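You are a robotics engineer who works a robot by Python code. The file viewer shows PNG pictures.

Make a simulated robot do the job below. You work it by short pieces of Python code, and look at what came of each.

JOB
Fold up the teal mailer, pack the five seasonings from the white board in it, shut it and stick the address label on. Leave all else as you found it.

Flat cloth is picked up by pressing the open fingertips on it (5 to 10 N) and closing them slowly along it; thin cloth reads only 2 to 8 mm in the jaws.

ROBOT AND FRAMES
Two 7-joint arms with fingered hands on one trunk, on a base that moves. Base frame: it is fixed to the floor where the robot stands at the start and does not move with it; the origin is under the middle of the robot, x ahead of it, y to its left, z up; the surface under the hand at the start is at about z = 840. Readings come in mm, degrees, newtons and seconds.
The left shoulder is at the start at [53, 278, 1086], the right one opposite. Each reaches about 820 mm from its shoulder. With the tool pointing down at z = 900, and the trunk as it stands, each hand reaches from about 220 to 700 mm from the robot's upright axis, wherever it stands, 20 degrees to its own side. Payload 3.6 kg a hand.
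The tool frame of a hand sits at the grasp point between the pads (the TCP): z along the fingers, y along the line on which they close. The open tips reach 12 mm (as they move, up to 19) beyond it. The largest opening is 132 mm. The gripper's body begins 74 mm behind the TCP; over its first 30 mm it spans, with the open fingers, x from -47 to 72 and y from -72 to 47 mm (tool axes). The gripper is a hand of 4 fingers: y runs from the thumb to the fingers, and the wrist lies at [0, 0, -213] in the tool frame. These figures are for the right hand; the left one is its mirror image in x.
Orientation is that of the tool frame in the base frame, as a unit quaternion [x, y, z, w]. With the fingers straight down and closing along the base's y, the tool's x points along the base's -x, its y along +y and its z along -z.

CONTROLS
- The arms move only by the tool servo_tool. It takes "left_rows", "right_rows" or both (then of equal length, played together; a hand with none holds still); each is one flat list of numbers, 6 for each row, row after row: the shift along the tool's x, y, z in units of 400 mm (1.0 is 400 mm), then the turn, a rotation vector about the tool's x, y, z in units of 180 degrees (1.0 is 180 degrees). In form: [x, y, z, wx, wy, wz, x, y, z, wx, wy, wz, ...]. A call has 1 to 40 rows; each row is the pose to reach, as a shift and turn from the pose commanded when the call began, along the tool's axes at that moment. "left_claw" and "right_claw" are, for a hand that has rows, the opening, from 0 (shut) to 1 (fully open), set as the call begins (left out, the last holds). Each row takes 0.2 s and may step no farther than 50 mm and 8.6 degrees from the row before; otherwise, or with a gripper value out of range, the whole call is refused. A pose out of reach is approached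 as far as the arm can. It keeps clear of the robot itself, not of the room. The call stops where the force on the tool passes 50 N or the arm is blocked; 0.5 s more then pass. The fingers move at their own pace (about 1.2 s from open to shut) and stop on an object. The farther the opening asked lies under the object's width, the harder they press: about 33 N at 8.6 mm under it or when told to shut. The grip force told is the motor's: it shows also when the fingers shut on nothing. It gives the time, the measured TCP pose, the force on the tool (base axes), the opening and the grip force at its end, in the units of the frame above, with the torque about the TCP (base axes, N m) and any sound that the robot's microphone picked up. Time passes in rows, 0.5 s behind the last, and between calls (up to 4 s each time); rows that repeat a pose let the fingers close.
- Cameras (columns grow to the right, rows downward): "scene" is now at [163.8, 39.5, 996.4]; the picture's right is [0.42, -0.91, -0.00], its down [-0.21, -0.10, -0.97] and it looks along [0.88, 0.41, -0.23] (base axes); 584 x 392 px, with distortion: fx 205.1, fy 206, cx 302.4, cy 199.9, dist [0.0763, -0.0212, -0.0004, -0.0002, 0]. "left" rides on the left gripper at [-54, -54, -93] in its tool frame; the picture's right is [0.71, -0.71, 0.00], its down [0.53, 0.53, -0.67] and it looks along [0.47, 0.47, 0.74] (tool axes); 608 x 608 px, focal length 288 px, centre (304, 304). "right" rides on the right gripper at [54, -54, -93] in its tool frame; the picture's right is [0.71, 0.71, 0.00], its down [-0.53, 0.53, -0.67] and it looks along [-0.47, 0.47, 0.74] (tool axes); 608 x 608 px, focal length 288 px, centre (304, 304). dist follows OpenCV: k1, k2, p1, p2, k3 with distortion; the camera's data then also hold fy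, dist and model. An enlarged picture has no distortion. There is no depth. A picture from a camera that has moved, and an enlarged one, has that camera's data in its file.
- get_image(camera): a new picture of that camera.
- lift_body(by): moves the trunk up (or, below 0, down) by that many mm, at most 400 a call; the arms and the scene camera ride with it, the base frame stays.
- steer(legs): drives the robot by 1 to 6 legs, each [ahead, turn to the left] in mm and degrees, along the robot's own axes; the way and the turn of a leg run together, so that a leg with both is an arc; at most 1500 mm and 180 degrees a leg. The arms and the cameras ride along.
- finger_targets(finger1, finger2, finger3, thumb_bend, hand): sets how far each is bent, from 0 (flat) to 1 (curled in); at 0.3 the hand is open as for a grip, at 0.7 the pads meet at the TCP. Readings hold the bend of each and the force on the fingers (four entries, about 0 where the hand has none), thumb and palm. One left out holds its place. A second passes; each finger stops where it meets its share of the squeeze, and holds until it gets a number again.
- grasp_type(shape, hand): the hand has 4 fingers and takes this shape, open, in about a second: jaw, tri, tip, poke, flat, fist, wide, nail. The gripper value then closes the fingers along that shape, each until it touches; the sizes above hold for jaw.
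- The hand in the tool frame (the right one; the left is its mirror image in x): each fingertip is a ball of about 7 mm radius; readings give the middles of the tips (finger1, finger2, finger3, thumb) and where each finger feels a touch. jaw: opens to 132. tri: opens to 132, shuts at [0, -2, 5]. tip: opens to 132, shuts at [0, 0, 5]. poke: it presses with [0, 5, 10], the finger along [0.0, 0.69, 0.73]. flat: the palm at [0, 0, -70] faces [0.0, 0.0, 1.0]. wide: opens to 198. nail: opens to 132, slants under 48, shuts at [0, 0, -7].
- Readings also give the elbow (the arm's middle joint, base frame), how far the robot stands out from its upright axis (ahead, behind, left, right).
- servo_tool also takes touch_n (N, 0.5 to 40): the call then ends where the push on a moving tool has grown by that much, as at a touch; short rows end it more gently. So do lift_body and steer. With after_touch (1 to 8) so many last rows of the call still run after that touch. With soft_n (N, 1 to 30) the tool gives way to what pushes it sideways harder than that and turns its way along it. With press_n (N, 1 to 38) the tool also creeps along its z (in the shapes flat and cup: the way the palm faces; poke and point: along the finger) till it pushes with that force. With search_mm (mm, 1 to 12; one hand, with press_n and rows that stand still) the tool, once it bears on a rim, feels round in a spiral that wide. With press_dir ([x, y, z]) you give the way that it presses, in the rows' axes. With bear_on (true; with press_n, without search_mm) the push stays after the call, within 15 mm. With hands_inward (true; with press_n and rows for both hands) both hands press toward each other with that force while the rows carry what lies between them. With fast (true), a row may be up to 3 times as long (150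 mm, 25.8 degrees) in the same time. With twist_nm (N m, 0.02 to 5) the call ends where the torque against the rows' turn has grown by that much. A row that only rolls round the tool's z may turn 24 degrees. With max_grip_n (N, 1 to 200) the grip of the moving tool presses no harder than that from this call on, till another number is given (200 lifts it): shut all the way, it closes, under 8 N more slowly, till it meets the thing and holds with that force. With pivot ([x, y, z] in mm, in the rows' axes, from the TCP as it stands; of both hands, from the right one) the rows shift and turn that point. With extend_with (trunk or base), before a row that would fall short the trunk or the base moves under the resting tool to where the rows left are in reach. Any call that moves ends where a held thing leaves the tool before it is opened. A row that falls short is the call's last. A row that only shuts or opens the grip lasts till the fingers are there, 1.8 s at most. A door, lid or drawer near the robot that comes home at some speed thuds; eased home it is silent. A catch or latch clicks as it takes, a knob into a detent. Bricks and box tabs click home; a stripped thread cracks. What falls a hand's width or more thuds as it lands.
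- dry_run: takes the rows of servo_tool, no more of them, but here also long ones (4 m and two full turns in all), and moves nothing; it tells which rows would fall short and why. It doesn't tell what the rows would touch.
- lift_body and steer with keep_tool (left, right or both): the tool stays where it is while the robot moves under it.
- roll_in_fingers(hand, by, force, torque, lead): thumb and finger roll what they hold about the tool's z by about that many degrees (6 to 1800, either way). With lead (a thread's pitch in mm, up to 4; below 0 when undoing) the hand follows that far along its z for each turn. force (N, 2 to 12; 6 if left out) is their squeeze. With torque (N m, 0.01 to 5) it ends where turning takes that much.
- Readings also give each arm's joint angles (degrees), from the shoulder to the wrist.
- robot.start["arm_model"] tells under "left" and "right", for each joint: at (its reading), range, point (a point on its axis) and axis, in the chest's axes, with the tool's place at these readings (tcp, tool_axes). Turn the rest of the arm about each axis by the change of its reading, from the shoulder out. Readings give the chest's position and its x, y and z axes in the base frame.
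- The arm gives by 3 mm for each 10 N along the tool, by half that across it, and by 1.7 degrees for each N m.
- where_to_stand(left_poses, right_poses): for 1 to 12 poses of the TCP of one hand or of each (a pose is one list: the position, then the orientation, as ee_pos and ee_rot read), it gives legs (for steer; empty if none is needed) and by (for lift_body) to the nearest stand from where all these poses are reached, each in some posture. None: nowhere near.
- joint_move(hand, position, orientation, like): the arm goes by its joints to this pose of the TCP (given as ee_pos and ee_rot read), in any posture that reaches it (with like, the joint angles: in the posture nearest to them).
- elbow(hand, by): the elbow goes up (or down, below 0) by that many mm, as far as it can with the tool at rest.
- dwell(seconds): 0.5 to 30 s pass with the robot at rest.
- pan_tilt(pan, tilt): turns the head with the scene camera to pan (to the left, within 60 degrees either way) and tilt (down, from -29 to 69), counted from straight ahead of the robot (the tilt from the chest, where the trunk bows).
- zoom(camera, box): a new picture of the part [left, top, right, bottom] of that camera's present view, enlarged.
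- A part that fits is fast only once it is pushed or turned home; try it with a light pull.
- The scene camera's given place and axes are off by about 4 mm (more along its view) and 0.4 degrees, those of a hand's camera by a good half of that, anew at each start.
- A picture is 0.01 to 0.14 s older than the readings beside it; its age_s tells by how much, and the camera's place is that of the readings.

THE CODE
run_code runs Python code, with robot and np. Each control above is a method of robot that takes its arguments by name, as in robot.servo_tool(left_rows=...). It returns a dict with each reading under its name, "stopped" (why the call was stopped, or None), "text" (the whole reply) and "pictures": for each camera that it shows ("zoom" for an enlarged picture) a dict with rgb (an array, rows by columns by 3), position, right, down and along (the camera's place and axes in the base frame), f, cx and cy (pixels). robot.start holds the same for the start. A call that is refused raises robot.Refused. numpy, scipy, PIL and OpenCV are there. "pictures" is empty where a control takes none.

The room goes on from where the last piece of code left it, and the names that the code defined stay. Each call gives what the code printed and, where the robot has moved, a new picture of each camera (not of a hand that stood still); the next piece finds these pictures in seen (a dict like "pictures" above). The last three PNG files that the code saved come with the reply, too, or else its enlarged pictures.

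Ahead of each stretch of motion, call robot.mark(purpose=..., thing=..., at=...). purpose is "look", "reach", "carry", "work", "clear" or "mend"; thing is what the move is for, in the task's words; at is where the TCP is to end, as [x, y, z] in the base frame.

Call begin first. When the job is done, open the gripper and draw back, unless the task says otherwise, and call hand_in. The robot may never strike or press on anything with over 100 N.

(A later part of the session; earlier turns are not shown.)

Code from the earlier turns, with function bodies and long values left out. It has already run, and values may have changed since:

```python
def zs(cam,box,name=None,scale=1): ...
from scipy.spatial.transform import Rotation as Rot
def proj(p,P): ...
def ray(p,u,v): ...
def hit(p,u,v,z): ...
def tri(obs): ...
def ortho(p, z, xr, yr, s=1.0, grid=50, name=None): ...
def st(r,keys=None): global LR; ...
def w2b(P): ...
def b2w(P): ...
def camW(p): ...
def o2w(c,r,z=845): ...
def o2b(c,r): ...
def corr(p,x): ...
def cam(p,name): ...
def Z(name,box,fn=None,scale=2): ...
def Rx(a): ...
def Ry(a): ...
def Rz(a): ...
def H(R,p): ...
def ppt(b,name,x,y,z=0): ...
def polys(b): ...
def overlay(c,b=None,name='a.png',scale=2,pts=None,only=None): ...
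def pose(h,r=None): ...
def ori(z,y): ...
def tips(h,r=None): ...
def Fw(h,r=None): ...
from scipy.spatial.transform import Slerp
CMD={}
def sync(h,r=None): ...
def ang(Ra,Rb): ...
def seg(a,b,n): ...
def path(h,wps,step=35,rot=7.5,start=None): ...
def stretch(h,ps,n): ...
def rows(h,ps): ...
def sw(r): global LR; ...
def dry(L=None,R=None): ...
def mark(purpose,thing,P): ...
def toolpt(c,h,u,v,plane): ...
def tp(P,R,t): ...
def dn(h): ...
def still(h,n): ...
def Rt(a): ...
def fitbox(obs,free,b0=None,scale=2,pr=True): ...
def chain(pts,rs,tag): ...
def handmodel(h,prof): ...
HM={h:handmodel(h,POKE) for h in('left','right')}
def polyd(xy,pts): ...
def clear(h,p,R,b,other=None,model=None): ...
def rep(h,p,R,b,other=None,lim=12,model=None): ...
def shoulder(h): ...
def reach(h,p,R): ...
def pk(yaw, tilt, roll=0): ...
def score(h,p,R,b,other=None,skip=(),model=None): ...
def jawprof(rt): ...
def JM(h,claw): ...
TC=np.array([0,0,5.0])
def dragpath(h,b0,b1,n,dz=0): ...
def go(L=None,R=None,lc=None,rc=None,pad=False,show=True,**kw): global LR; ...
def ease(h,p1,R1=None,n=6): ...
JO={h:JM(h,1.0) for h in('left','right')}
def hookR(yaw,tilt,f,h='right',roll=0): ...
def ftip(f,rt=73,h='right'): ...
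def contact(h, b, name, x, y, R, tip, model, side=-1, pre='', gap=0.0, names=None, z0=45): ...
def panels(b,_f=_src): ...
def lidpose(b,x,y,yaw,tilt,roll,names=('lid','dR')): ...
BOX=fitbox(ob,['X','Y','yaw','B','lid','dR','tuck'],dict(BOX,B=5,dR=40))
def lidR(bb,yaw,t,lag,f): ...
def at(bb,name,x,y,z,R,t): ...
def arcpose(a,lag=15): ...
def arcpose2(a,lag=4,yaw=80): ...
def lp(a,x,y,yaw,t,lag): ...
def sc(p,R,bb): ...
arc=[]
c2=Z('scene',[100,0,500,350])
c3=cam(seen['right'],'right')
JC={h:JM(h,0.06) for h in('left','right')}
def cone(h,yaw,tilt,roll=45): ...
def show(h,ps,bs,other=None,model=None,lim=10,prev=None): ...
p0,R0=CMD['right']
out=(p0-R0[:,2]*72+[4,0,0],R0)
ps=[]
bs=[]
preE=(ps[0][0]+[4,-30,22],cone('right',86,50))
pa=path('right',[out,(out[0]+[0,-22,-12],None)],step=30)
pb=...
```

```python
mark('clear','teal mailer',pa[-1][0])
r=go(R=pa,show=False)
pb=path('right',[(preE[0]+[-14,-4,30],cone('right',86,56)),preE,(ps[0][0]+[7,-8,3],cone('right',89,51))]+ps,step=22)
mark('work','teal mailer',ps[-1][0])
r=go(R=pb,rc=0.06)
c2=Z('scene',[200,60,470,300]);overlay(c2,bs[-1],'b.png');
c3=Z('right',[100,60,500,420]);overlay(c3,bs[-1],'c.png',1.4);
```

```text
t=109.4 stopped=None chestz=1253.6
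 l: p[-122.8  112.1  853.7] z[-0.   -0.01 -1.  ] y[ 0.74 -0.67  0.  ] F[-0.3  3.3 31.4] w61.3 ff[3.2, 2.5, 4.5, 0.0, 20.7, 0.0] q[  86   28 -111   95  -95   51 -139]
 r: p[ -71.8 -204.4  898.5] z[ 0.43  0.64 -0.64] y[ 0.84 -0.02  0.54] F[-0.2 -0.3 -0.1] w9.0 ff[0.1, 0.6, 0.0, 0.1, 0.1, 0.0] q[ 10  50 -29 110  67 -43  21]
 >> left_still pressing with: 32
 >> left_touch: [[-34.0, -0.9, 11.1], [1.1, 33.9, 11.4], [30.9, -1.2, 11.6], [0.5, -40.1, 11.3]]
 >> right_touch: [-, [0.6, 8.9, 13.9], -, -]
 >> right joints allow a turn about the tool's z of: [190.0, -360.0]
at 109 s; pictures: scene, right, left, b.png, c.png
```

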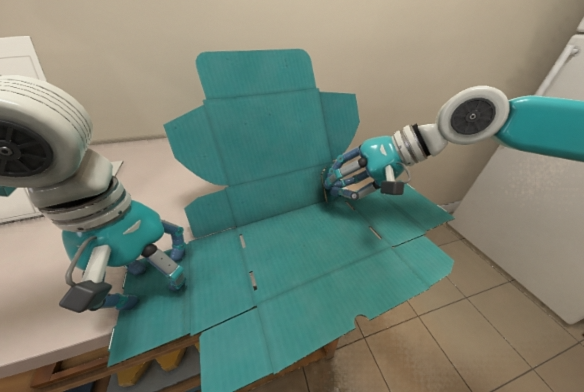

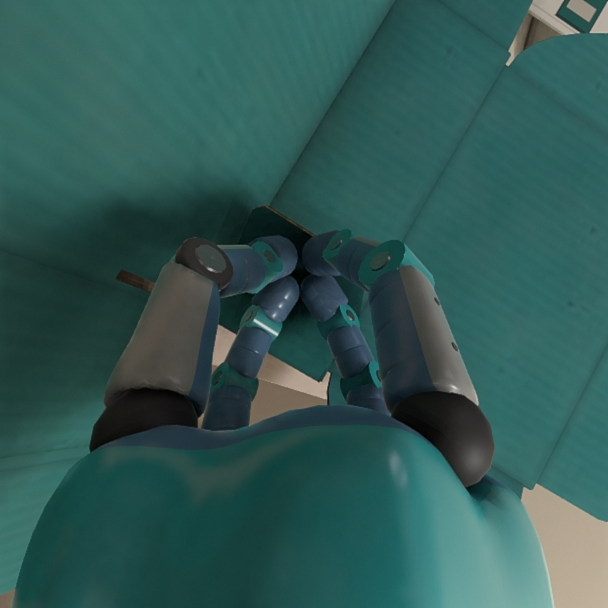

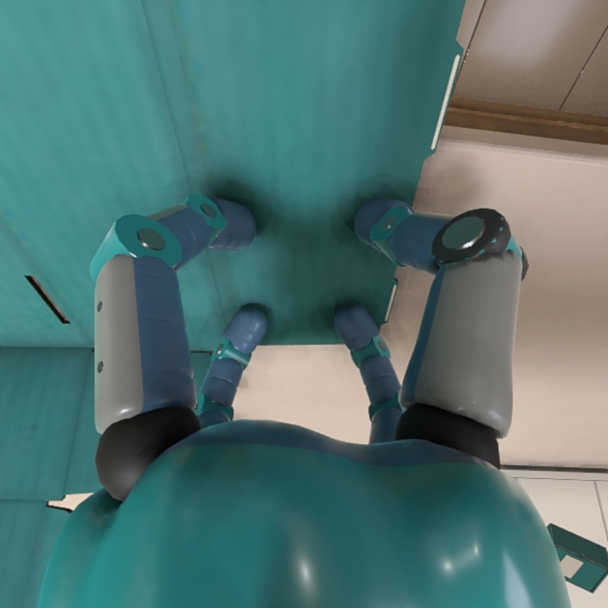

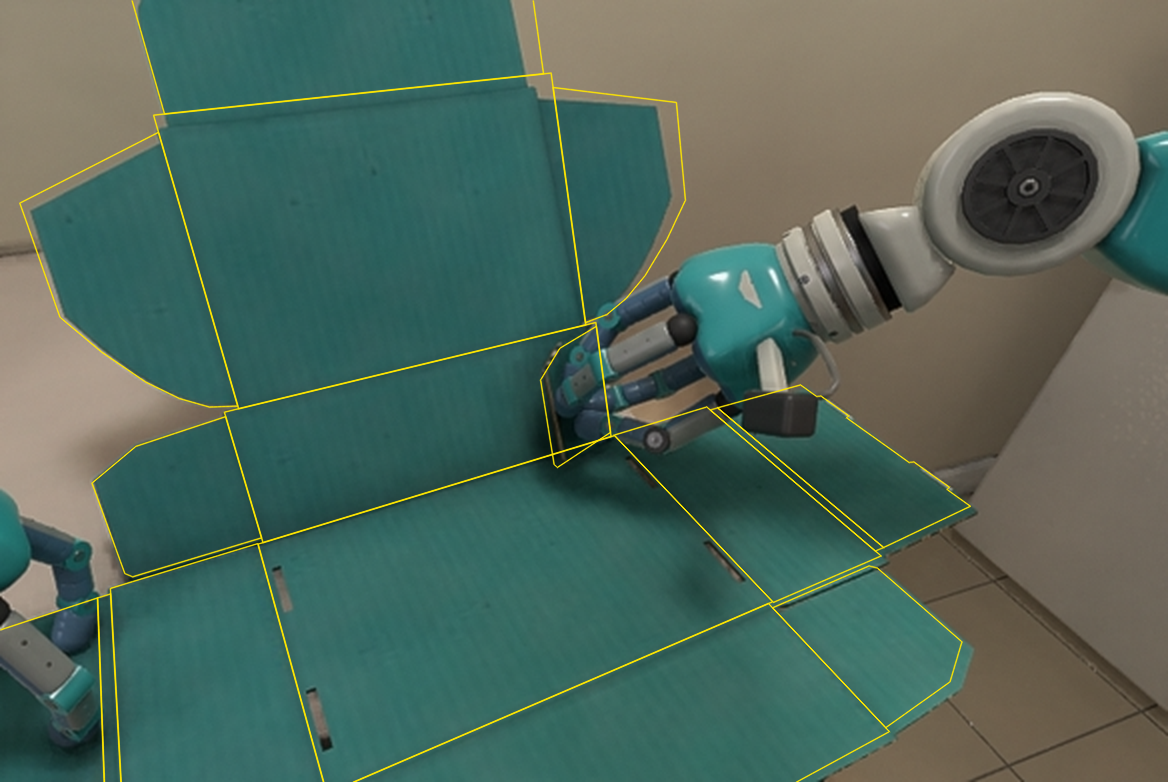

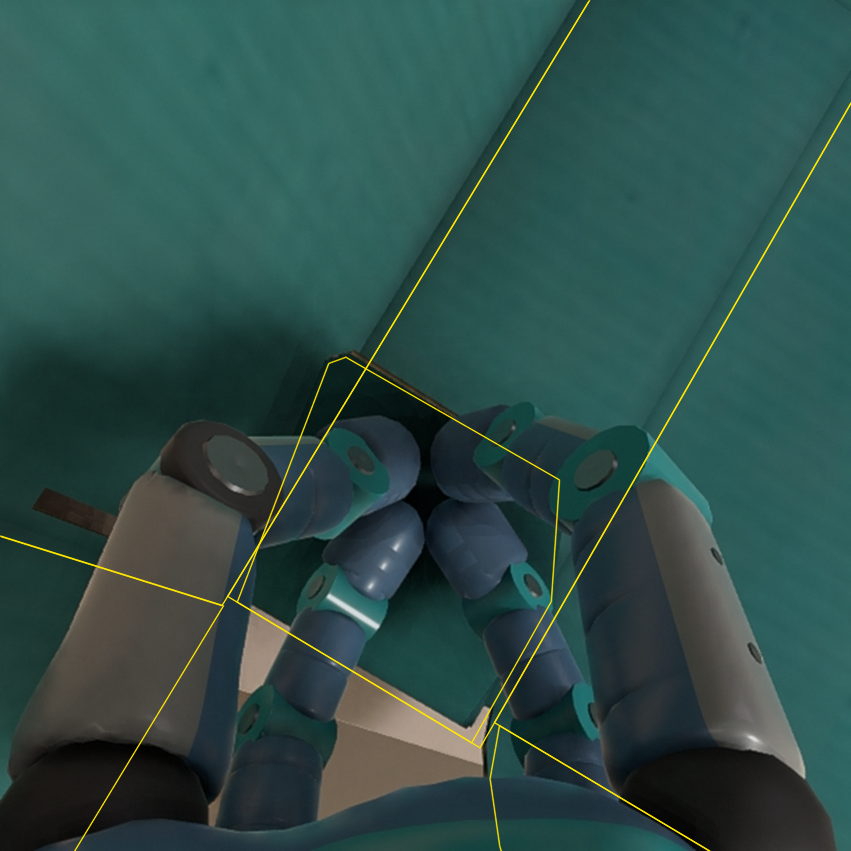

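```python
BOX.update(yaw=2.4,X=-134.5,Y=-131)
def upright(h,az,lean=(0,0)):
    # hand pointing down, its camera toward azimuth az; lean = shift of the wrist per unit height
    R=Rz(az-(90 if h=='right' else -90))@cone(h,0,0)
    z=np.array([-lean[0],-lean[1],-1.0]);z/=np.linalg.norm(z);v=np.cross([0,0,-1],z)
    return (Rot.from_rotvec(v/np.linalg.norm(v)*np.arcsin(np.linalg.norm(v))).as_matrix() if np.linalg.norm(v)>1e-6 else np.eye(3))@R
RRh=upright('right',184,(0.02,-0.1));print((RRh@np.array([1,-1,0])).round(2))
pRh=tp(ppt(BOX,'base',24,-15,1.5+8),RRh,TC)
p0,R0=CMD['right']
sl=Slerp([0,1],Rot.from_matrix([R0,RRh]))
Rp=path('right',[(p0+[-22,-2,2],sl(0.15).as_matrix()),(p0+[-44,14,2],sl(0.45).as_matrix()),(pRh+[-12,-6,24],sl(0.85).as_matrix()),(pRh+[0,0,6],RRh)],step=20,rot=8)
show('right',Rp,[dict(BOX,B=80,eBR=90)]*20,pose('left'))
print(rep('right',pRh,RRh,dict(BOX,F=146,eBR=90),lim=15))
d=dry(R=Rp)
if 'every row' in d['text']:
    mark('reach','teal mailer',pRh)
    r=go(R=Rp,show=False)
    r=go(R=still('right',8),press_n=28,press_dir=dn('right'),bear_on=True)
    c2=Z('scene',[100,0,500,350]);overlay(c2,dict(BOX,eBR=88),'b.png');
```

```text
[-1.41 -0.1   0.02]
[ -83. -205.  900.] 11 4 382 eBR/f3m:-8.3 eBR/f3p:-5.4 eBR/thp:9.2
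[ -94. -206.  900.] 11 4 374 eBR/f3m:-8.3 eBR/f3p:-5.2
[-101. -201.  900.] 9 6 369 eBR/f3p:-9.0 eBR/f3m:-8.3
[-108. -196.  900.] 9 6 365 eBR/f3p:-4.4 eBR/f3m:-1.9
[-116. -190.  900.] 9 6 362 eBR/f3p:4.1 eBR/f3m:5.6
[-118. -177.  894.] 15 8 370 
[-120. -164.  887.] 15 8 380 
[-122. -151.  880.] 15 8 394 
[-116. -148.  871.] 11 4 410 
[-110. -145.  862.] 11 4 426 base/f3d:5.8 base/thd:6.0 base/f2d:7.4 base/f1d:7.6 table/f3d:8.8 table/thd:9.0
base/f3d:-0.2 base/thd:0.0 base/f2d:1.4 base/f1d:1.6 table/f3d:2.8 table/thd:3.0 F/thp:4.3
every row is in reach
right fingertips at the last pose, as now bent (base frame): [[507.0, -210.0, 857.0], [521.0, -204.0, 856.0], [527.0, -217.0, 855.0], [514.0, -224.0, 855.0]]
t=114.0 stopped=None chestz=1254.8
 l: p[-122.9  112.1  853.8] z[ 0.   -0.01 -1.  ] y[ 0.74 -0.67  0.01] F[ 0.8  4.1 32.5] w61.5 ff[3.3, 2.5, 4.8, 0.0, 22.0, 0.0] q[  86   28 -111   95  -95   51 -139]
 r: p[-108.7 -144.9  852.2] z[-0.01  0.1  -1.  ] y[0.66 0.75 0.06] F[-2.2 -4.4 27.1] w11.6 ff[0.0, 0.0, 0.0, 0.0, 29.6, 0.1] q[ 42  37 -58 100  58 -86  15]
 >> left_mean force: [-1.01, 3.51, 31.8]
 >> left_still pressing with: 32
 >> left_touch: [[-33.5, -1.8, 10.8], [1.3, 34.4, 11.5], [31.0, -0.8, 10.1], [1.6, -41.3, 10.7]]
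 >> right_mean force: [-0.98, -4.42, 21.02]
 >> right_still pressing with: 28
 >> right_touch: [-, -, -, [-2.1, -4.8, 5.0]]
 >> right joints allow a turn about the tool's z of: [200.0, -200.0]
at 114 s; pictures: scene, right, b.png
```

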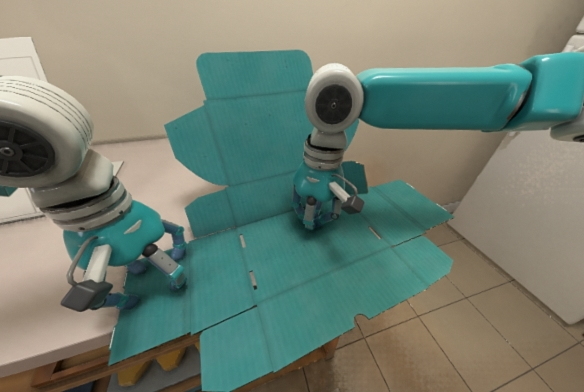

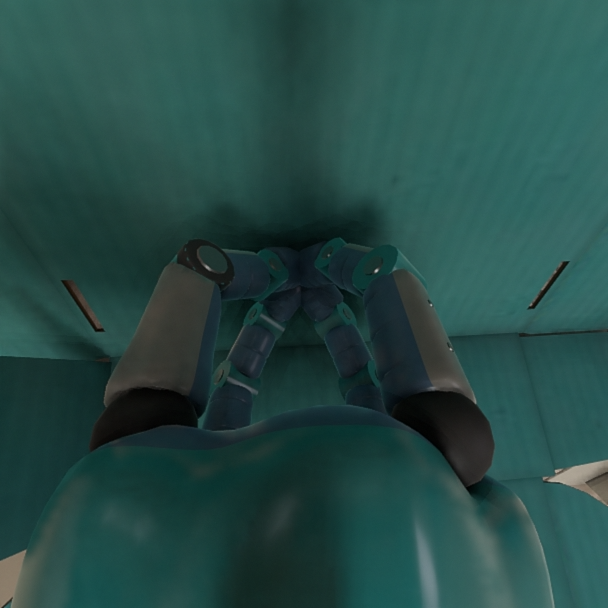

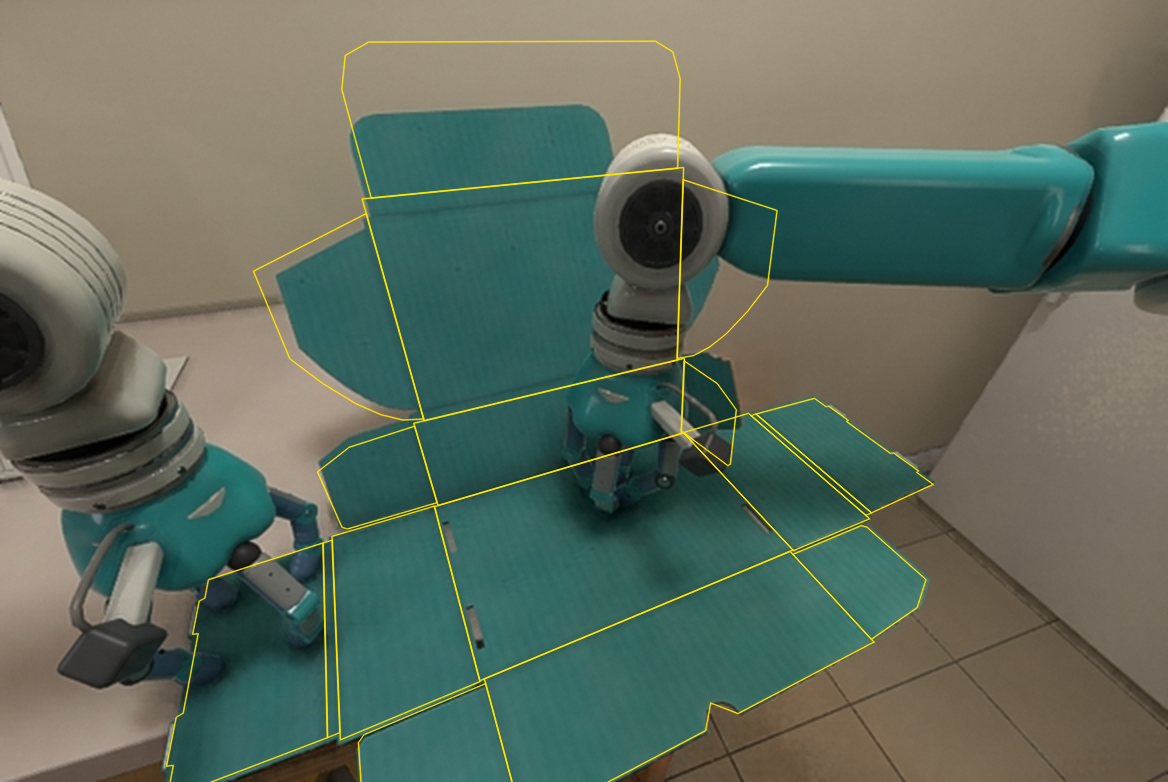

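```python
cA=Z('scene',[150,40,400,240],'a.png');cB=Z('scene',[320,140,420,215],'b.png',1.5);cC=Z('right',[0,250,200,600],'c.png',1.3)
```

```text
at 114 s; pictures: a.png, b.png, c.png
```

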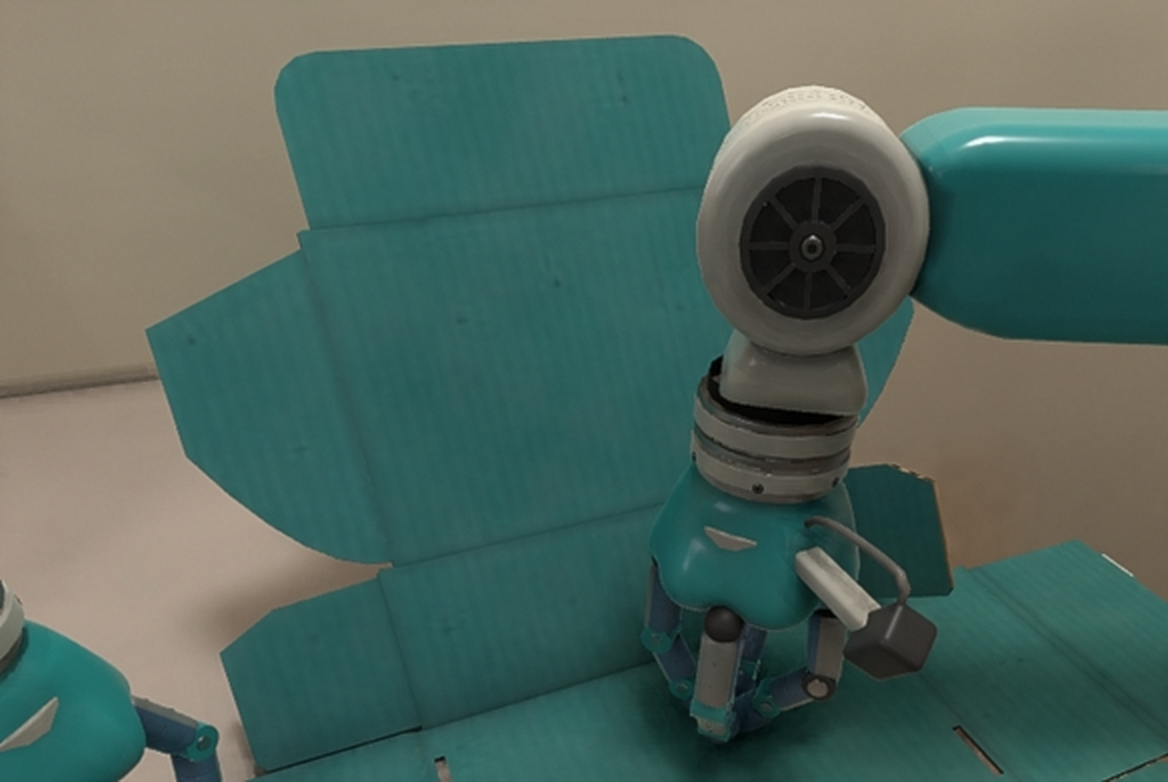

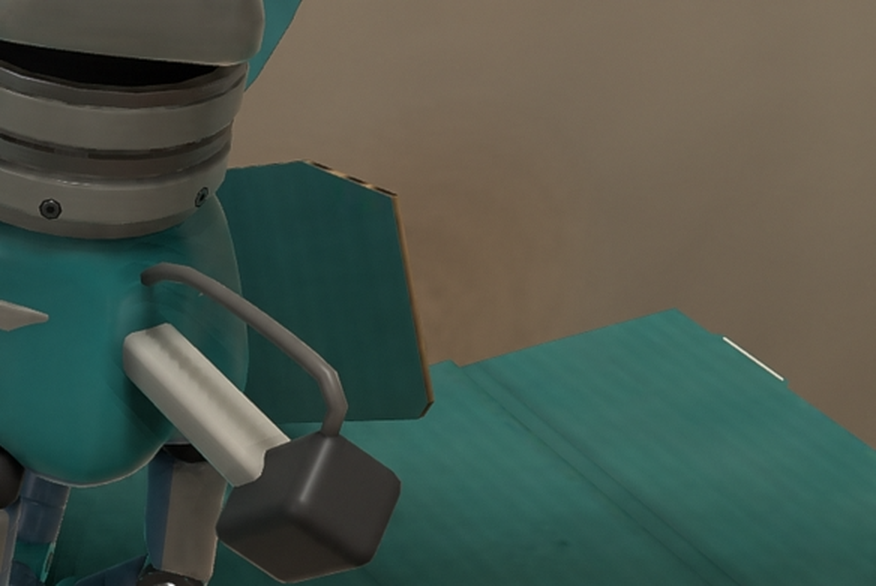

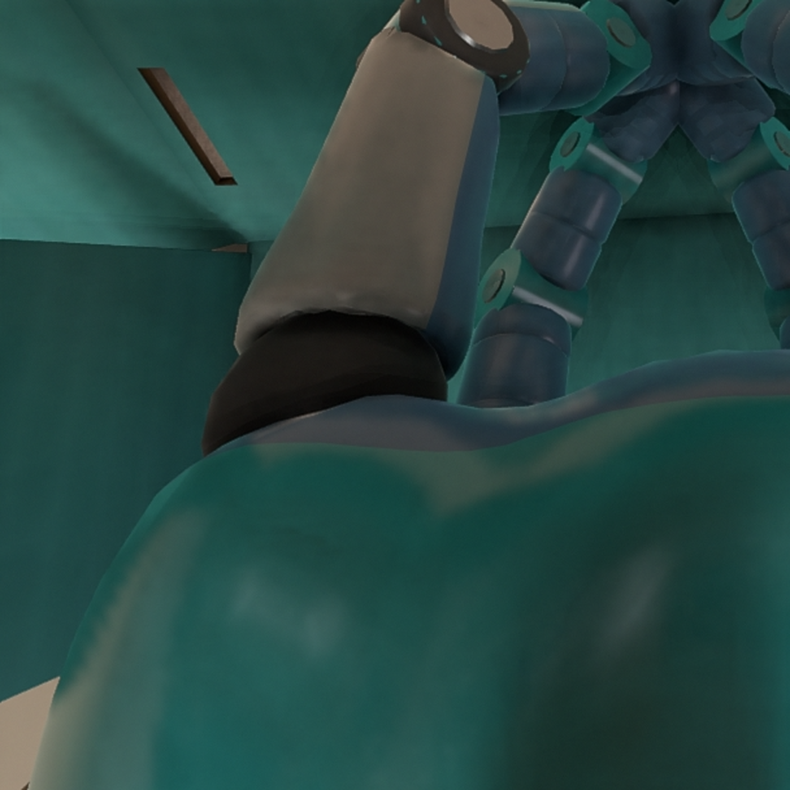

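```python
q=2/1.5
ob=[(cA,(146,331),('dL',270,176.5,0)),(cA,(186,456),('dL',217,176.5,0)),(cA,(300,232),('lid',300.7,109,0)),(cA,(221,655),('eBL',134,188,0)),(cA,(380,569),('B',153,116.5,0)),(cA,(419,728),('base',77.5,117,1.5)),(cA,(1079,541),('iR',70,-278.3,1.5)),(cA,(978,750),('base',-40,-113.3,1.5)),
(cA,(937,480),('eBR',134,-188,0)),(cA,(953,587),('eBR',82,-188,0)),(cA,(890,464),('eBR',147,-163,0)),(cA,(316,54),('tuck',371.3,85,0)),(cA,(670,36),('tuck',371.3,-85,0))]
BOX=fitbox(ob,['X','Y','yaw','B','lid','eBR','eBL','dL'],dict(BOX,B=60,eBR=60))
```

```text
{'X': -134.1, 'Y': -129.9, 'yaw': 2.6, 'B': 56.2, 'lid': 1.4, 'eBR': 70.2, 'eBL': 3.1, 'dL': 4.6} res [ 1. -2.  2.  2.  0.  3. -0. -0. -2.  3.  3. -2. -3. -0. -3. -1. -1.  2.  2. -0. -1.  0. -5.  2.  7.  2.]
at 114 s; pictures: none, as the robot has not moved
```

```python
BOX.update(lid=0.5,eBL=1,dL=1)
RLh=upright('left',183,(-0.02,0.03));M2=JM('left',0.2)
pLh=tp(ppt(BOX,'base',29,48,1.5+8),RLh,TC);HL=(pLh,RLh)
print(ang(RLh,CMD['left'][1]),rep('left',*HL,dict(BOX,F=146,B=86),model=M2,lim=15))
ps=[];bs=[]
for a,x,yaw,tilt in[(0,-141,40,80),(8,-141,40,80),(18,-141,39,78),(30,-141,37,75),(43,-141,35,71),(57,-141,33,67),(72,-141,31,62),(87,-141,29,57),(102,-141,28,52),(116,-141,27,47),(128,-141,26,42),(137,-141,25,39),(143,-141,25,37),(147,-141,25,36)]:
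    bb=dict(BOX,F=a);R=cone('right',yaw,tilt)
    ps.append((contact('right',bb,'F',x,-62,R,TC,JC['right'],z0=45),R));bs.append(bb)
show('right',ps,bs,HL,prev=ps[0])
preF=(ps[0][0]+[-30,-18,-2],ps[0][1])
Rp=path('right',[(pose('right')[0]+[-5,-5,25],None),(preF[0]+[25,0,85],cone('right',65,40)),(preF[0]+[-4,-2,30],cone('right',45,70)),preF],step=30,rot=8.3)
Lp=path('left',[(pose('left')[0]+[0,-5,25],None,12),(pLh+[0,40,30],RLh,22),(pLh+[0,0,6],RLh,12)])
Lp=stretch('left',Lp,len(Rp))
for l,q in zip(Lp,Rp): print(q[0].round(0),rep('right',*q,BOX,l,lim=12),'|',rep('left',*l,BOX,model=M2,lim=8))
d=dry(R=Rp+ps)
```

```text
0.9050002100555745 base/thd:-0.0 base/f3d:0.5 base/f1d:0.9 F/thp:1.1 base/f2d:1.4 F/thm:1.8 F/f1p:2.1
[-276. -201.  802.] 0 0 441 F/f2p:-0.4 F/f2m:1.0 eFR/f2p:6.2
[-280. -202.  815.] 13 0 428 F/f2p:-0.5 F/f2m:0.2 eFR/f2p:8.9
[-282. -202.  833.] 18 2 403 F/f2p:-0.3 F/f2m:0.4
[-277. -201.  858.] 26 4 366 F/f2m:-0.3 F/f2d:1.2 F/f2p:4.2 F/f1d:5.6
[-271. -201.  874.] 17 4 335 F/f2d:-0.4 F/f2m:3.0 F/f1d:5.2 F/f2p:9.3
[-262. -200.  888.] 17 4 308 F/f2d:-0.2 F/f1d:6.4 F/f2m:7.0
[-247. -199.  900.] 19 5 282 F/f2d:-0.5 F/f1d:6.5 F/f2m:9.8 F/f3d:9.9
[-230. -198.  908.] 19 5 264 F/f2d:-0.4 F/f1d:6.5 F/f3d:7.9
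[-211. -197.  911.] 19 5 257 F/f2d:-0.5 F/f3d:5.4 F/f1d:6.0
[-194. -196.  909.] 17 5 259 F/f2d:-0.0 F/f3d:3.7 F/f1d:5.7 F/thd:9.4
[-180. -195.  904.] 15 5 267 F/f2d:-0.2 F/f3d:1.7 F/f1d:4.7 F/thd:6.6
[-170. -195.  898.] 11 3 277 F/f2d:-0.0 F/f3d:0.4 F/f1d:4.0 F/thd:4.4
[-164. -194.  893.] 7 2 284 F/f3d:-0.4 F/f2d:0.2 F/thd:3.2 F/f1d:3.8
[-161. -194.  890.] 4 1 289 F/f3d:-0.1 F/f2d:1.3 F/thd:3.1 F/f1d:4.5
[-112. -148.  859.] base/f3d:2.5 base/thd:2.7 base/f2d:3.9 base/f1d:4.2 table/f3d:5.5 table/thd:5.7 table/f2d:6.9 | iL/thd:-7.2 iL/f3d:-7.1 iL/f1d:-6.6 iL/f2d:-6.4 table/thd:-4.2 table/f3d:-4.1 table/f1d:-3.6
[-114. -150.  877.]  | iL/thd:2.1 iL/f3d:2.2 iL/f1d:2.7 iL/f2d:2.9 table/thd:5.1 table/f3d:5.2 table/f1d:5.7
[-138. -160.  878.]  | 
[-162. -170.  880.]  | 
[-185. -180.  881.]  | 
[-209. -190.  882.]  | 
[-233. -200.  883.]  | 
[-257. -209.  884.]  | 
[-281. -219.  885.]  | 
[-287. -220.  874.]  | 
[-293. -220.  863.] F/f3d:4.5 | 
[-298. -221.  852.] F/f3d:1.7 F/f2d:6.7 | 
[-304. -221.  841.] F/f2d:3.2 F/f3d:9.1 | 
[-310. -221.  830.] F/f2d:9.3 | 
[-308. -220.  815.]  | 
[-306. -219.  800.]  | base/thd:6.0 base/f3d:6.5 base/f1d:6.9 base/f2d:7.4
every row is in reach
right fingertips at the last pose, as now bent (base frame): [[486.0, -269.0, 891.0], [492.0, -275.0, 890.0], [487.0, -280.0, 885.0], [481.0, -275.0, 886.0]]
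at 114 s; pictures: scene
```

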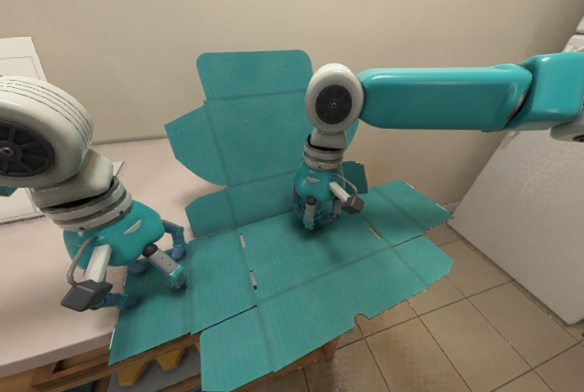

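```python
preF=(ps[0][0]+[-34,-20,0],ps[0][1])
Rp=path('right',[(pose('right')[0]+[-5,-5,25],None),(preF[0]+[10,0,88],cone('right',65,40)),(preF[0]+[-12,-2,36],cone('right',45,70)),preF],step=32,rot=8.3)
Lp=path('left',[(pose('left')[0]+[0,-3,22],None,18),(pLh+[0,40,28],RLh,16),(pLh+[0,0,6],RLh,12)])
mark('reach','teal mailer',preF[0])
r=go(Lp,Rp,show=False)
r=go(L=still('left',8),lc=0.2,press_n=28,press_dir=dn('left'),bear_on=True)
print(tips('left').round(0))
c2=Z('scene',[100,40,540,392]);overlay(c2,BOX,'b.png');
```

```text
t=117.9 stopped=None chestz=1253.8
 l: p[-120.   108.7  855.8] z[ 0.01 -0.02 -1.  ] y[ 0.74 -0.67  0.02] F[-0.3 -0.3 30.7] w26.0 ff[6.3, 5.6, 7.2, 0.0, 11.7, 0.1] q[  86   28 -111   95  -96   50 -139]
 r: p[-110.7 -146.4  865.8] z[-0.02  0.1  -0.99] y[0.66 0.75 0.06] F[-0.1  0.   0.1] w7.7 ff[0.1, 0.0, 0.1, 0.0, 0.1, 0.0] q[ 43  38 -57 102  60 -87  16]
 >> left_mean force: [-0.34, 1.35, 22.44]
 >> left_still pressing with: 28
 >> left_touch: [[-19.5, -3.0, 13.1], [2.1, 19.9, 12.5], [19.2, -3.2, 12.2], [2.3, -20.6, 12.4]]
 >> right_mean force: [-0.2, 0.07, 0.04]
 >> left joints allow a turn about the tool's z of: [30.0, -350.0]
[[-133.   94.  851.]
 [-105.   95.  850.]
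 [-107.  124.  851.]
 [-134.  121.  850.]]
at 118 s; pictures: scene, right, left, b.png
```

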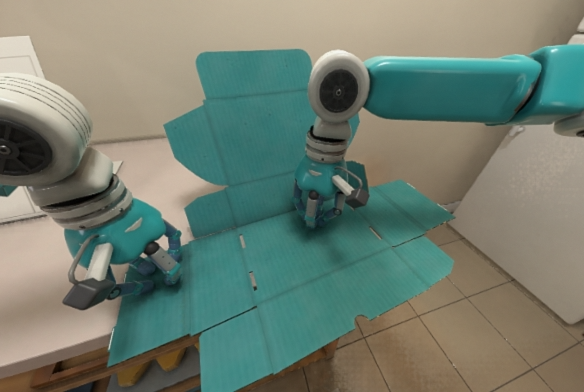

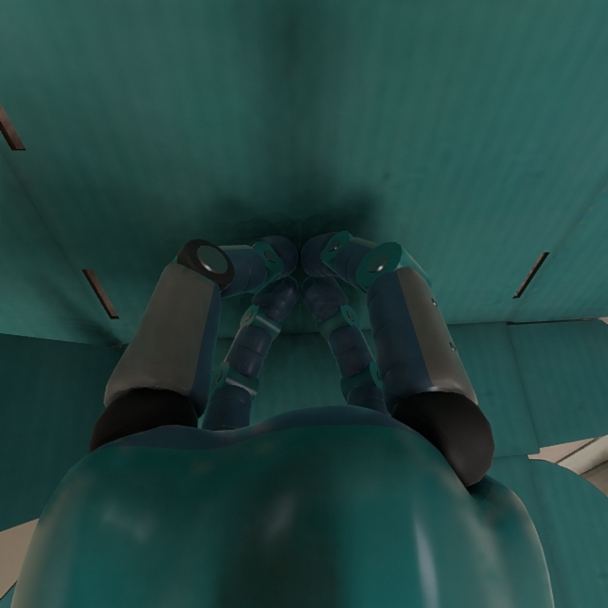

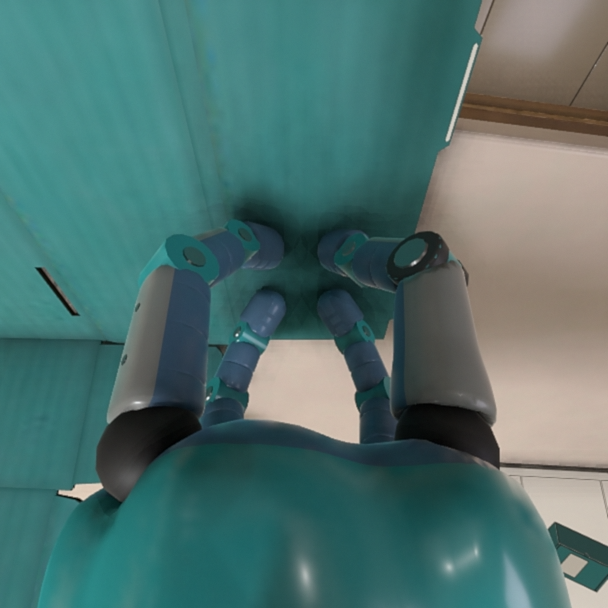

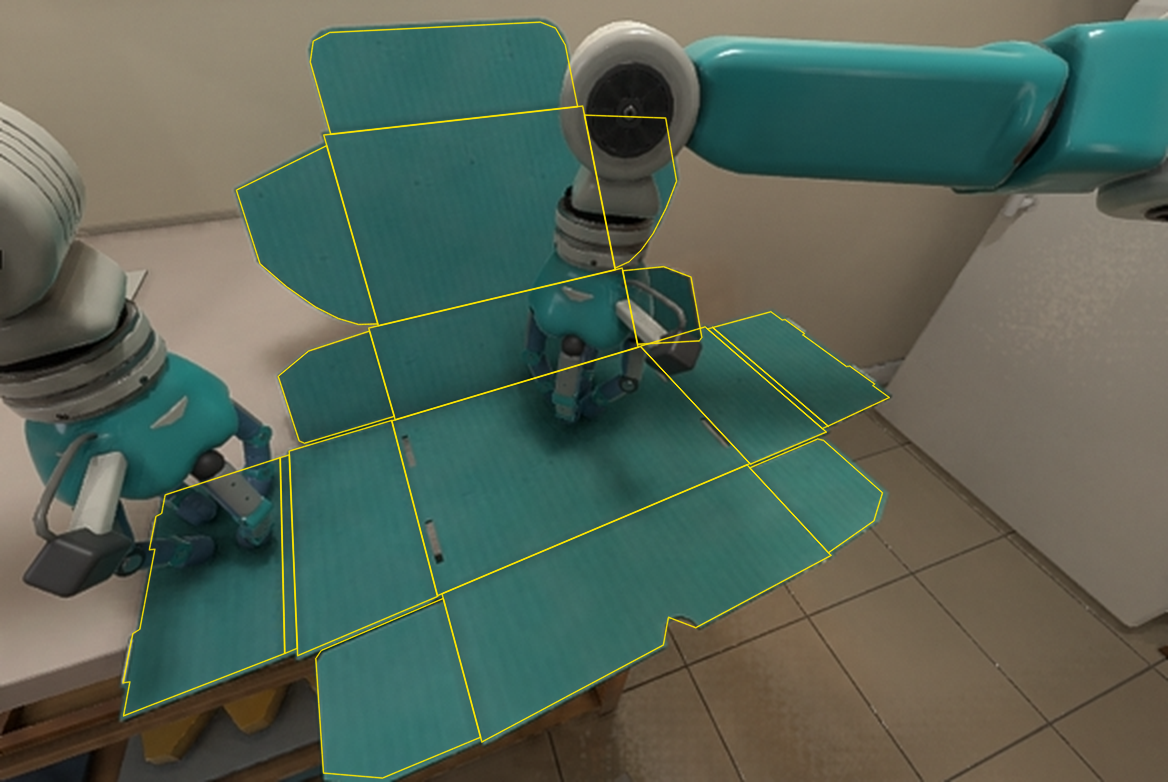

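```python
class Stop(Exception): pass
def must(r):
    if r['stopped'] is not None:
        sw(r);raise Stop(r['stopped'])
    return r
Rp=path('right',[(pose('right')[0]+[-8,-5,14],None),(preF[0]+[10,0,88],cone('right',65,40)),(preF[0]+[-12,-2,36],cone('right',45,70)),preF],step=32,rot=8.3)
Lp=path('left',[(pose('left')[0]+[0,-3,22],None,18),(pLh+[0,40,28],RLh,16),(pLh+[0,0,6],RLh,12)])
mark('reach','teal mailer',preF[0])
r=must(go(Lp,Rp,lc=0.24,show=False))
r=go(L=still('left',8),press_n=28,press_dir=dn('left'),bear_on=True)
print(tips('left').round(0))
c2=Z('scene',[100,40,540,392]);overlay(c2,BOX,'b.png');
```

```text
t=124.5 stopped=None chestz=1254.3
 l: p[-106.5  -79.7  856.3] z[ 0.02 -0.02 -1.  ] y[ 0.74 -0.67  0.03] F[-1.2  3.4 27.4] w32.2 ff[4.1, 0.0, 5.4, 0.0, 17.6, 0.0] q[  85   -4 -102   57  -86   61 -146]
 r: p[-311.9 -222.3  803.2] z[ 0.76  0.63 -0.17] y[ 0.54 -0.46  0.7 ] F[-0.3  0.4  0.1] w7.7 ff[0.1, 0.1, 0.0, 0.0, 0.0, 0.1] q[-28  49 -47 102  30  34  31]
 >> left_mean force: [-1.77, 1.98, 21.35]
 >> left_still pressing with: 28
 >> left_touch: [[-21.6, -5.1, 12.7], -, [21.1, -2.9, 13.1], [1.0, -23.2, 12.7]]
 >> right_mean force: [-0.02, -0.03, 0.05]
 >> left joints allow a turn about the tool's z of: [20.0, -110.0]
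[[-121.  -96.  851.]
 [ -90.  -94.  852.]
 [ -92.  -63.  851.]
 [-123.  -65.  851.]]
at 124 s; pictures: scene, right, left, b.png
```

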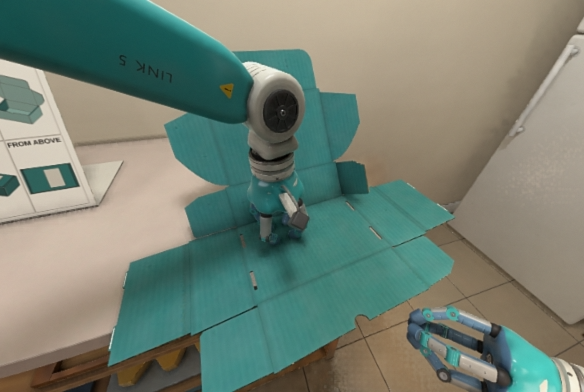

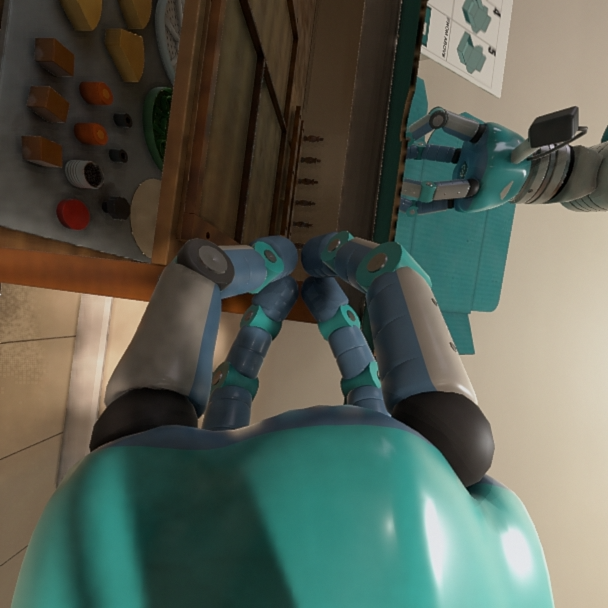

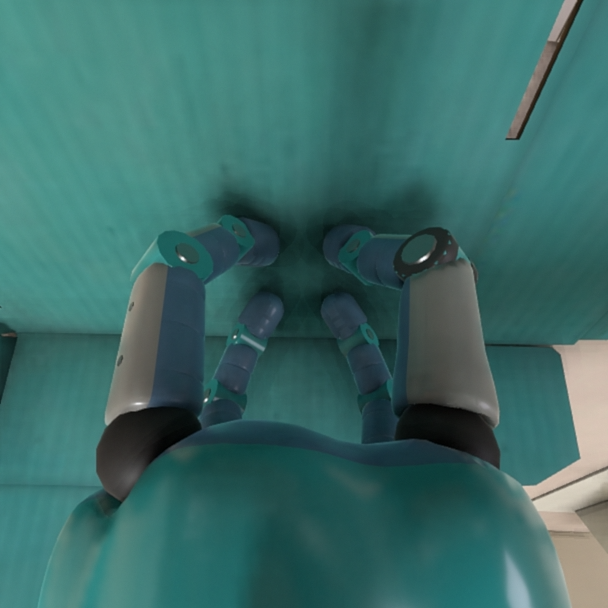

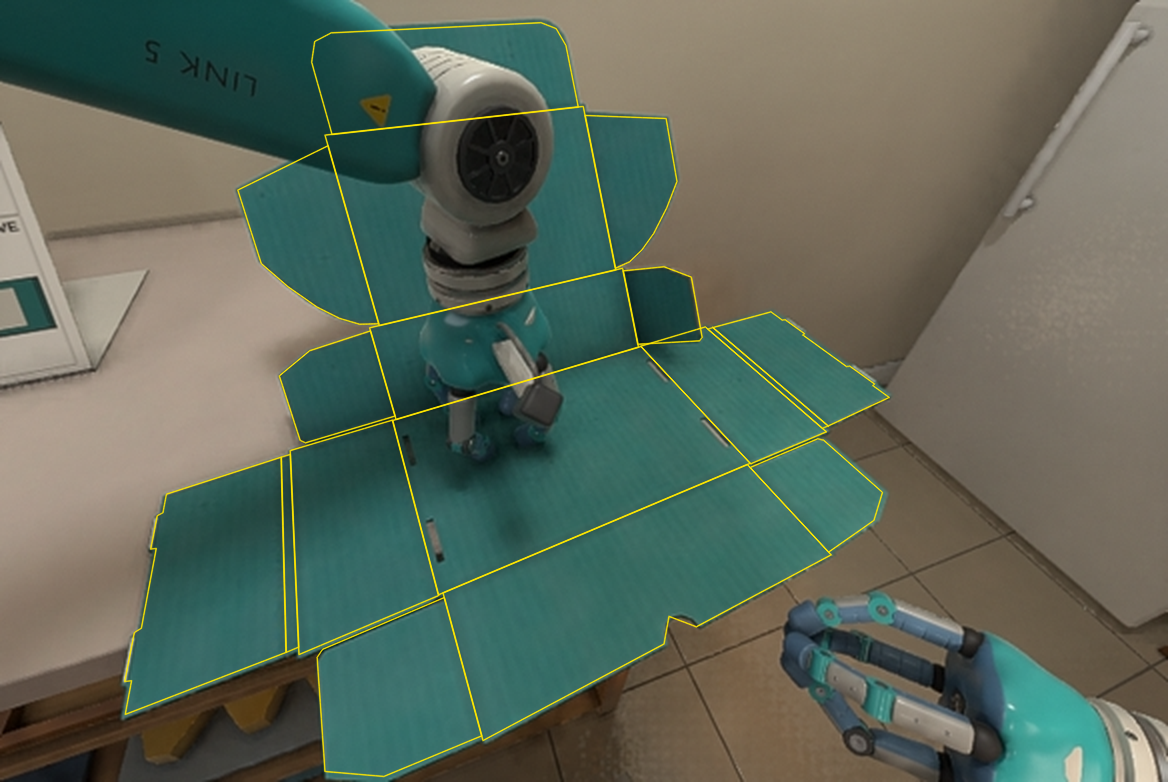

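```python
Rp=path('right',[ps[0]+(20,)]+ps[1:13],step=22)
d=dry(R=Rp)
if 'every row' in d['text']:
    mark('work','teal mailer',ps[12][0])
    r=go(R=Rp)
    c2=Z('scene',[170,120,500,392]);overlay(c2,dict(BOX,F=143),'b.png');
```

```text
every row is in reach
right fingertips at the last pose, as now bent (base frame): [[485.0, -265.0, 893.0], [495.0, -275.0, 892.0], [487.0, -283.0, 884.0], [476.0, -273.0, 884.0]]
t=128.2 stopped=None chestz=1254.2
 l: p[-106.2  -79.9  856.4] z[ 0.02 -0.02 -1.  ] y[ 0.74 -0.67  0.03] F[ 0.7  3.3 28.3] w31.3 ff[7.1, 0.1, 7.0, 0.0, 13.8, 0.1] q[  85   -5 -102   56  -86   61 -146]
 r: p[-168.5 -194.7  897.1] z[ 0.54  0.26 -0.8 ] y[ 0.81 -0.4   0.42] F[-5.4 -1.2  3.1] w7.9 ff[0.0, 5.3, 0.7, 0.0, 0.1, 0.0] q[-14   9 -14 136  12 -83  39]
 >> left_still pressing with: 28
 >> left_touch: [[-22.2, -5.0, 13.4], -, [21.6, -4.1, 13.1], [-1.0, -23.1, 11.8]]
 >> right_touch: [-, [-3.3, 9.5, 11.9], [-8.9, 3.9, 13.4], -]
 >> right joints allow a turn about the tool's z of: [40.0, -350.0]
at 128 s; pictures: scene, right, b.png
```

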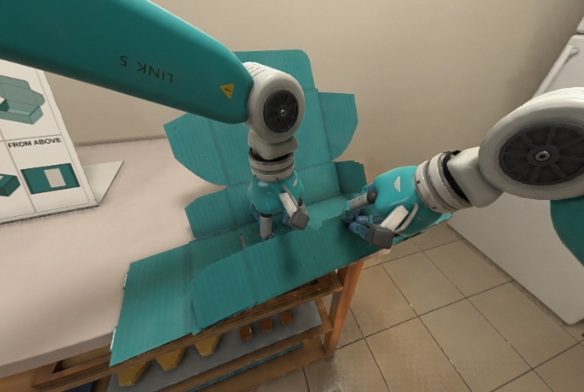

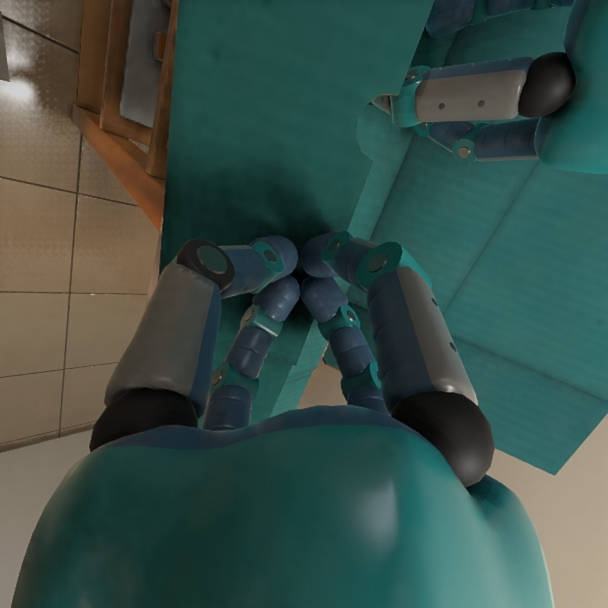

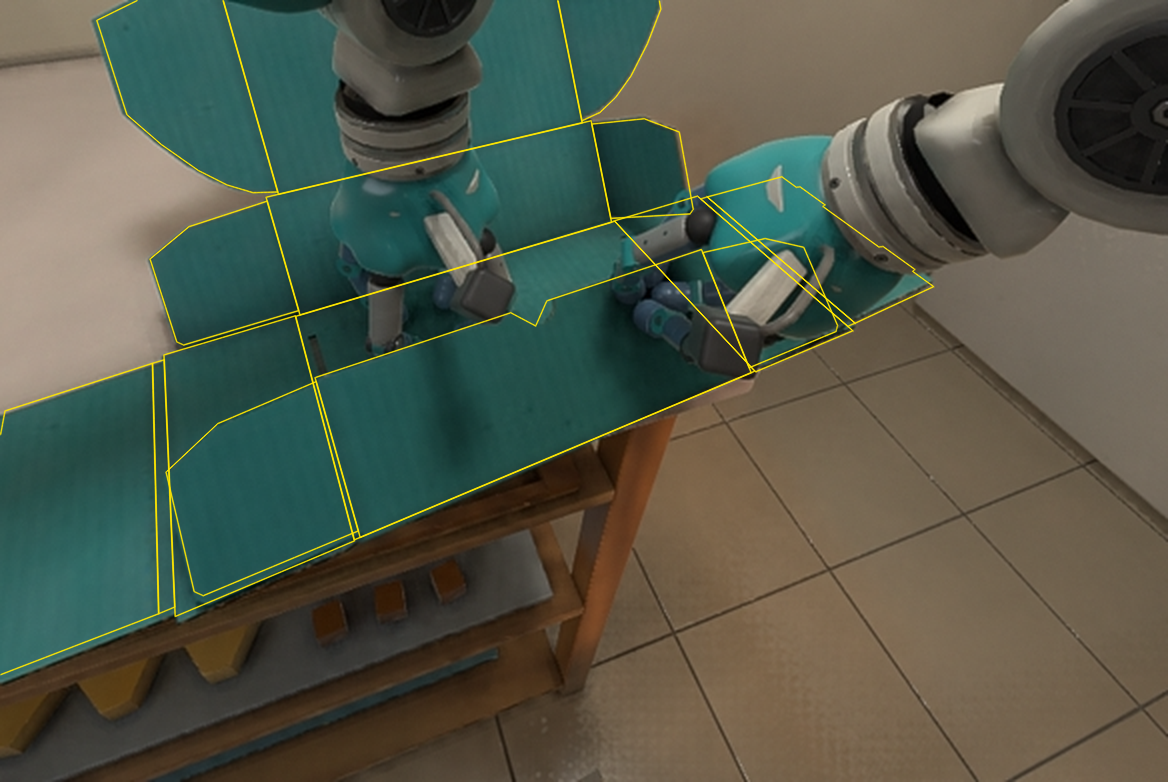

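```python
r=go(R=[ps[13]]*3)
cA=Z('scene',[170,200,370,350]);overlay(cA,dict(BOX,F=144),'a.png');
for i in range(2):
    r=robot.dwell(seconds=2.5);print(r['time'],r['right_mean force'],r['right_finger forces'])
sw(r)
cB=Z('scene',[170,200,370,350]);overlay(cB,dict(BOX,F=144),'b.png');
```

```text
t=129.2 stopped=None chestz=1254.2
 l: p[-106.2  -79.9  856.4] z[ 0.02 -0.02 -1.  ] y[ 0.74 -0.67  0.03] F[ 0.5  2.1 26.6] w31.6 ff[7.5, 0.0, 5.3, 0.0, 14.1, 0.0] q[  85   -4 -102   56  -86   61 -146]
 r: p[-164.3 -194.7  895.5] z[ 0.54  0.25 -0.81] y[ 0.81 -0.4   0.42] F[-6.8 -1.3  7.1] w7.8 ff[0.1, 9.4, 1.7, 0.0, 0.1, 0.0] q[-13   9 -14 135  11 -84  39]
 >> left_mean force: [-0.29, 2.31, 26.63]
 >> left_still pressing with: 28
 >> left_touch: [[-22.2, -4.2, 12.9], -, [22.2, -4.4, 12.8], [0.0, -22.7, 12.0]]
 >> right_mean force: [-7.87, -3.63, 7.72]
 >> right_touch: [-, [-4.1, 8.0, 12.2], [-8.8, 4.0, 11.7], -]
 >> right joints allow a turn about the tool's z of: [40.0, -350.0]
131.7 [-7.66, -3.77, 7.85] [0.1, 8.1, 2.9, 0.1, 0.0, 0.0]
134.2 [-8.1, -3.36, 7.45] [0.1, 9.3, 1.5, 0.0, 0.1, 0.0]
t=134.2 stopped=None chestz=1253.4
 l: p[-107.8  -80.5  856.1] z[ 0.02 -0.02 -1.  ] y[ 0.75 -0.67  0.03] F[-0.3  1.6 28.8] w30.8 ff[4.6, 0.0, 8.8, 0.0, 16.2, 0.1] q[  85   -5 -102   56  -86   61 -146]
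 r: p[-164.4 -194.4  895.4] z[ 0.54  0.25 -0.81] y[ 0.81 -0.4   0.42] F[-8.4 -0.   7.3] w7.6 ff[0.1, 9.3, 1.5, 0.0, 0.1, 0.0] q[-13   9 -14 135  11 -84  39]
 >> left_mean force: [-0.09, 2.02, 27.77]
 >> left_still pressing with: 28
 >> left_touch: [[-22.2, -4.8, 13.3], -, [22.0, -4.1, 13.3], [-0.5, -22.9, 11.7]]
 >> right_mean force: [-8.1, -3.36, 7.45]
 >> right_touch: [-, [-4.2, 9.6, 12.3], [-10.8, 3.9, 13.2], -]
at 134 s; pictures: scene, a.png, b.png
```

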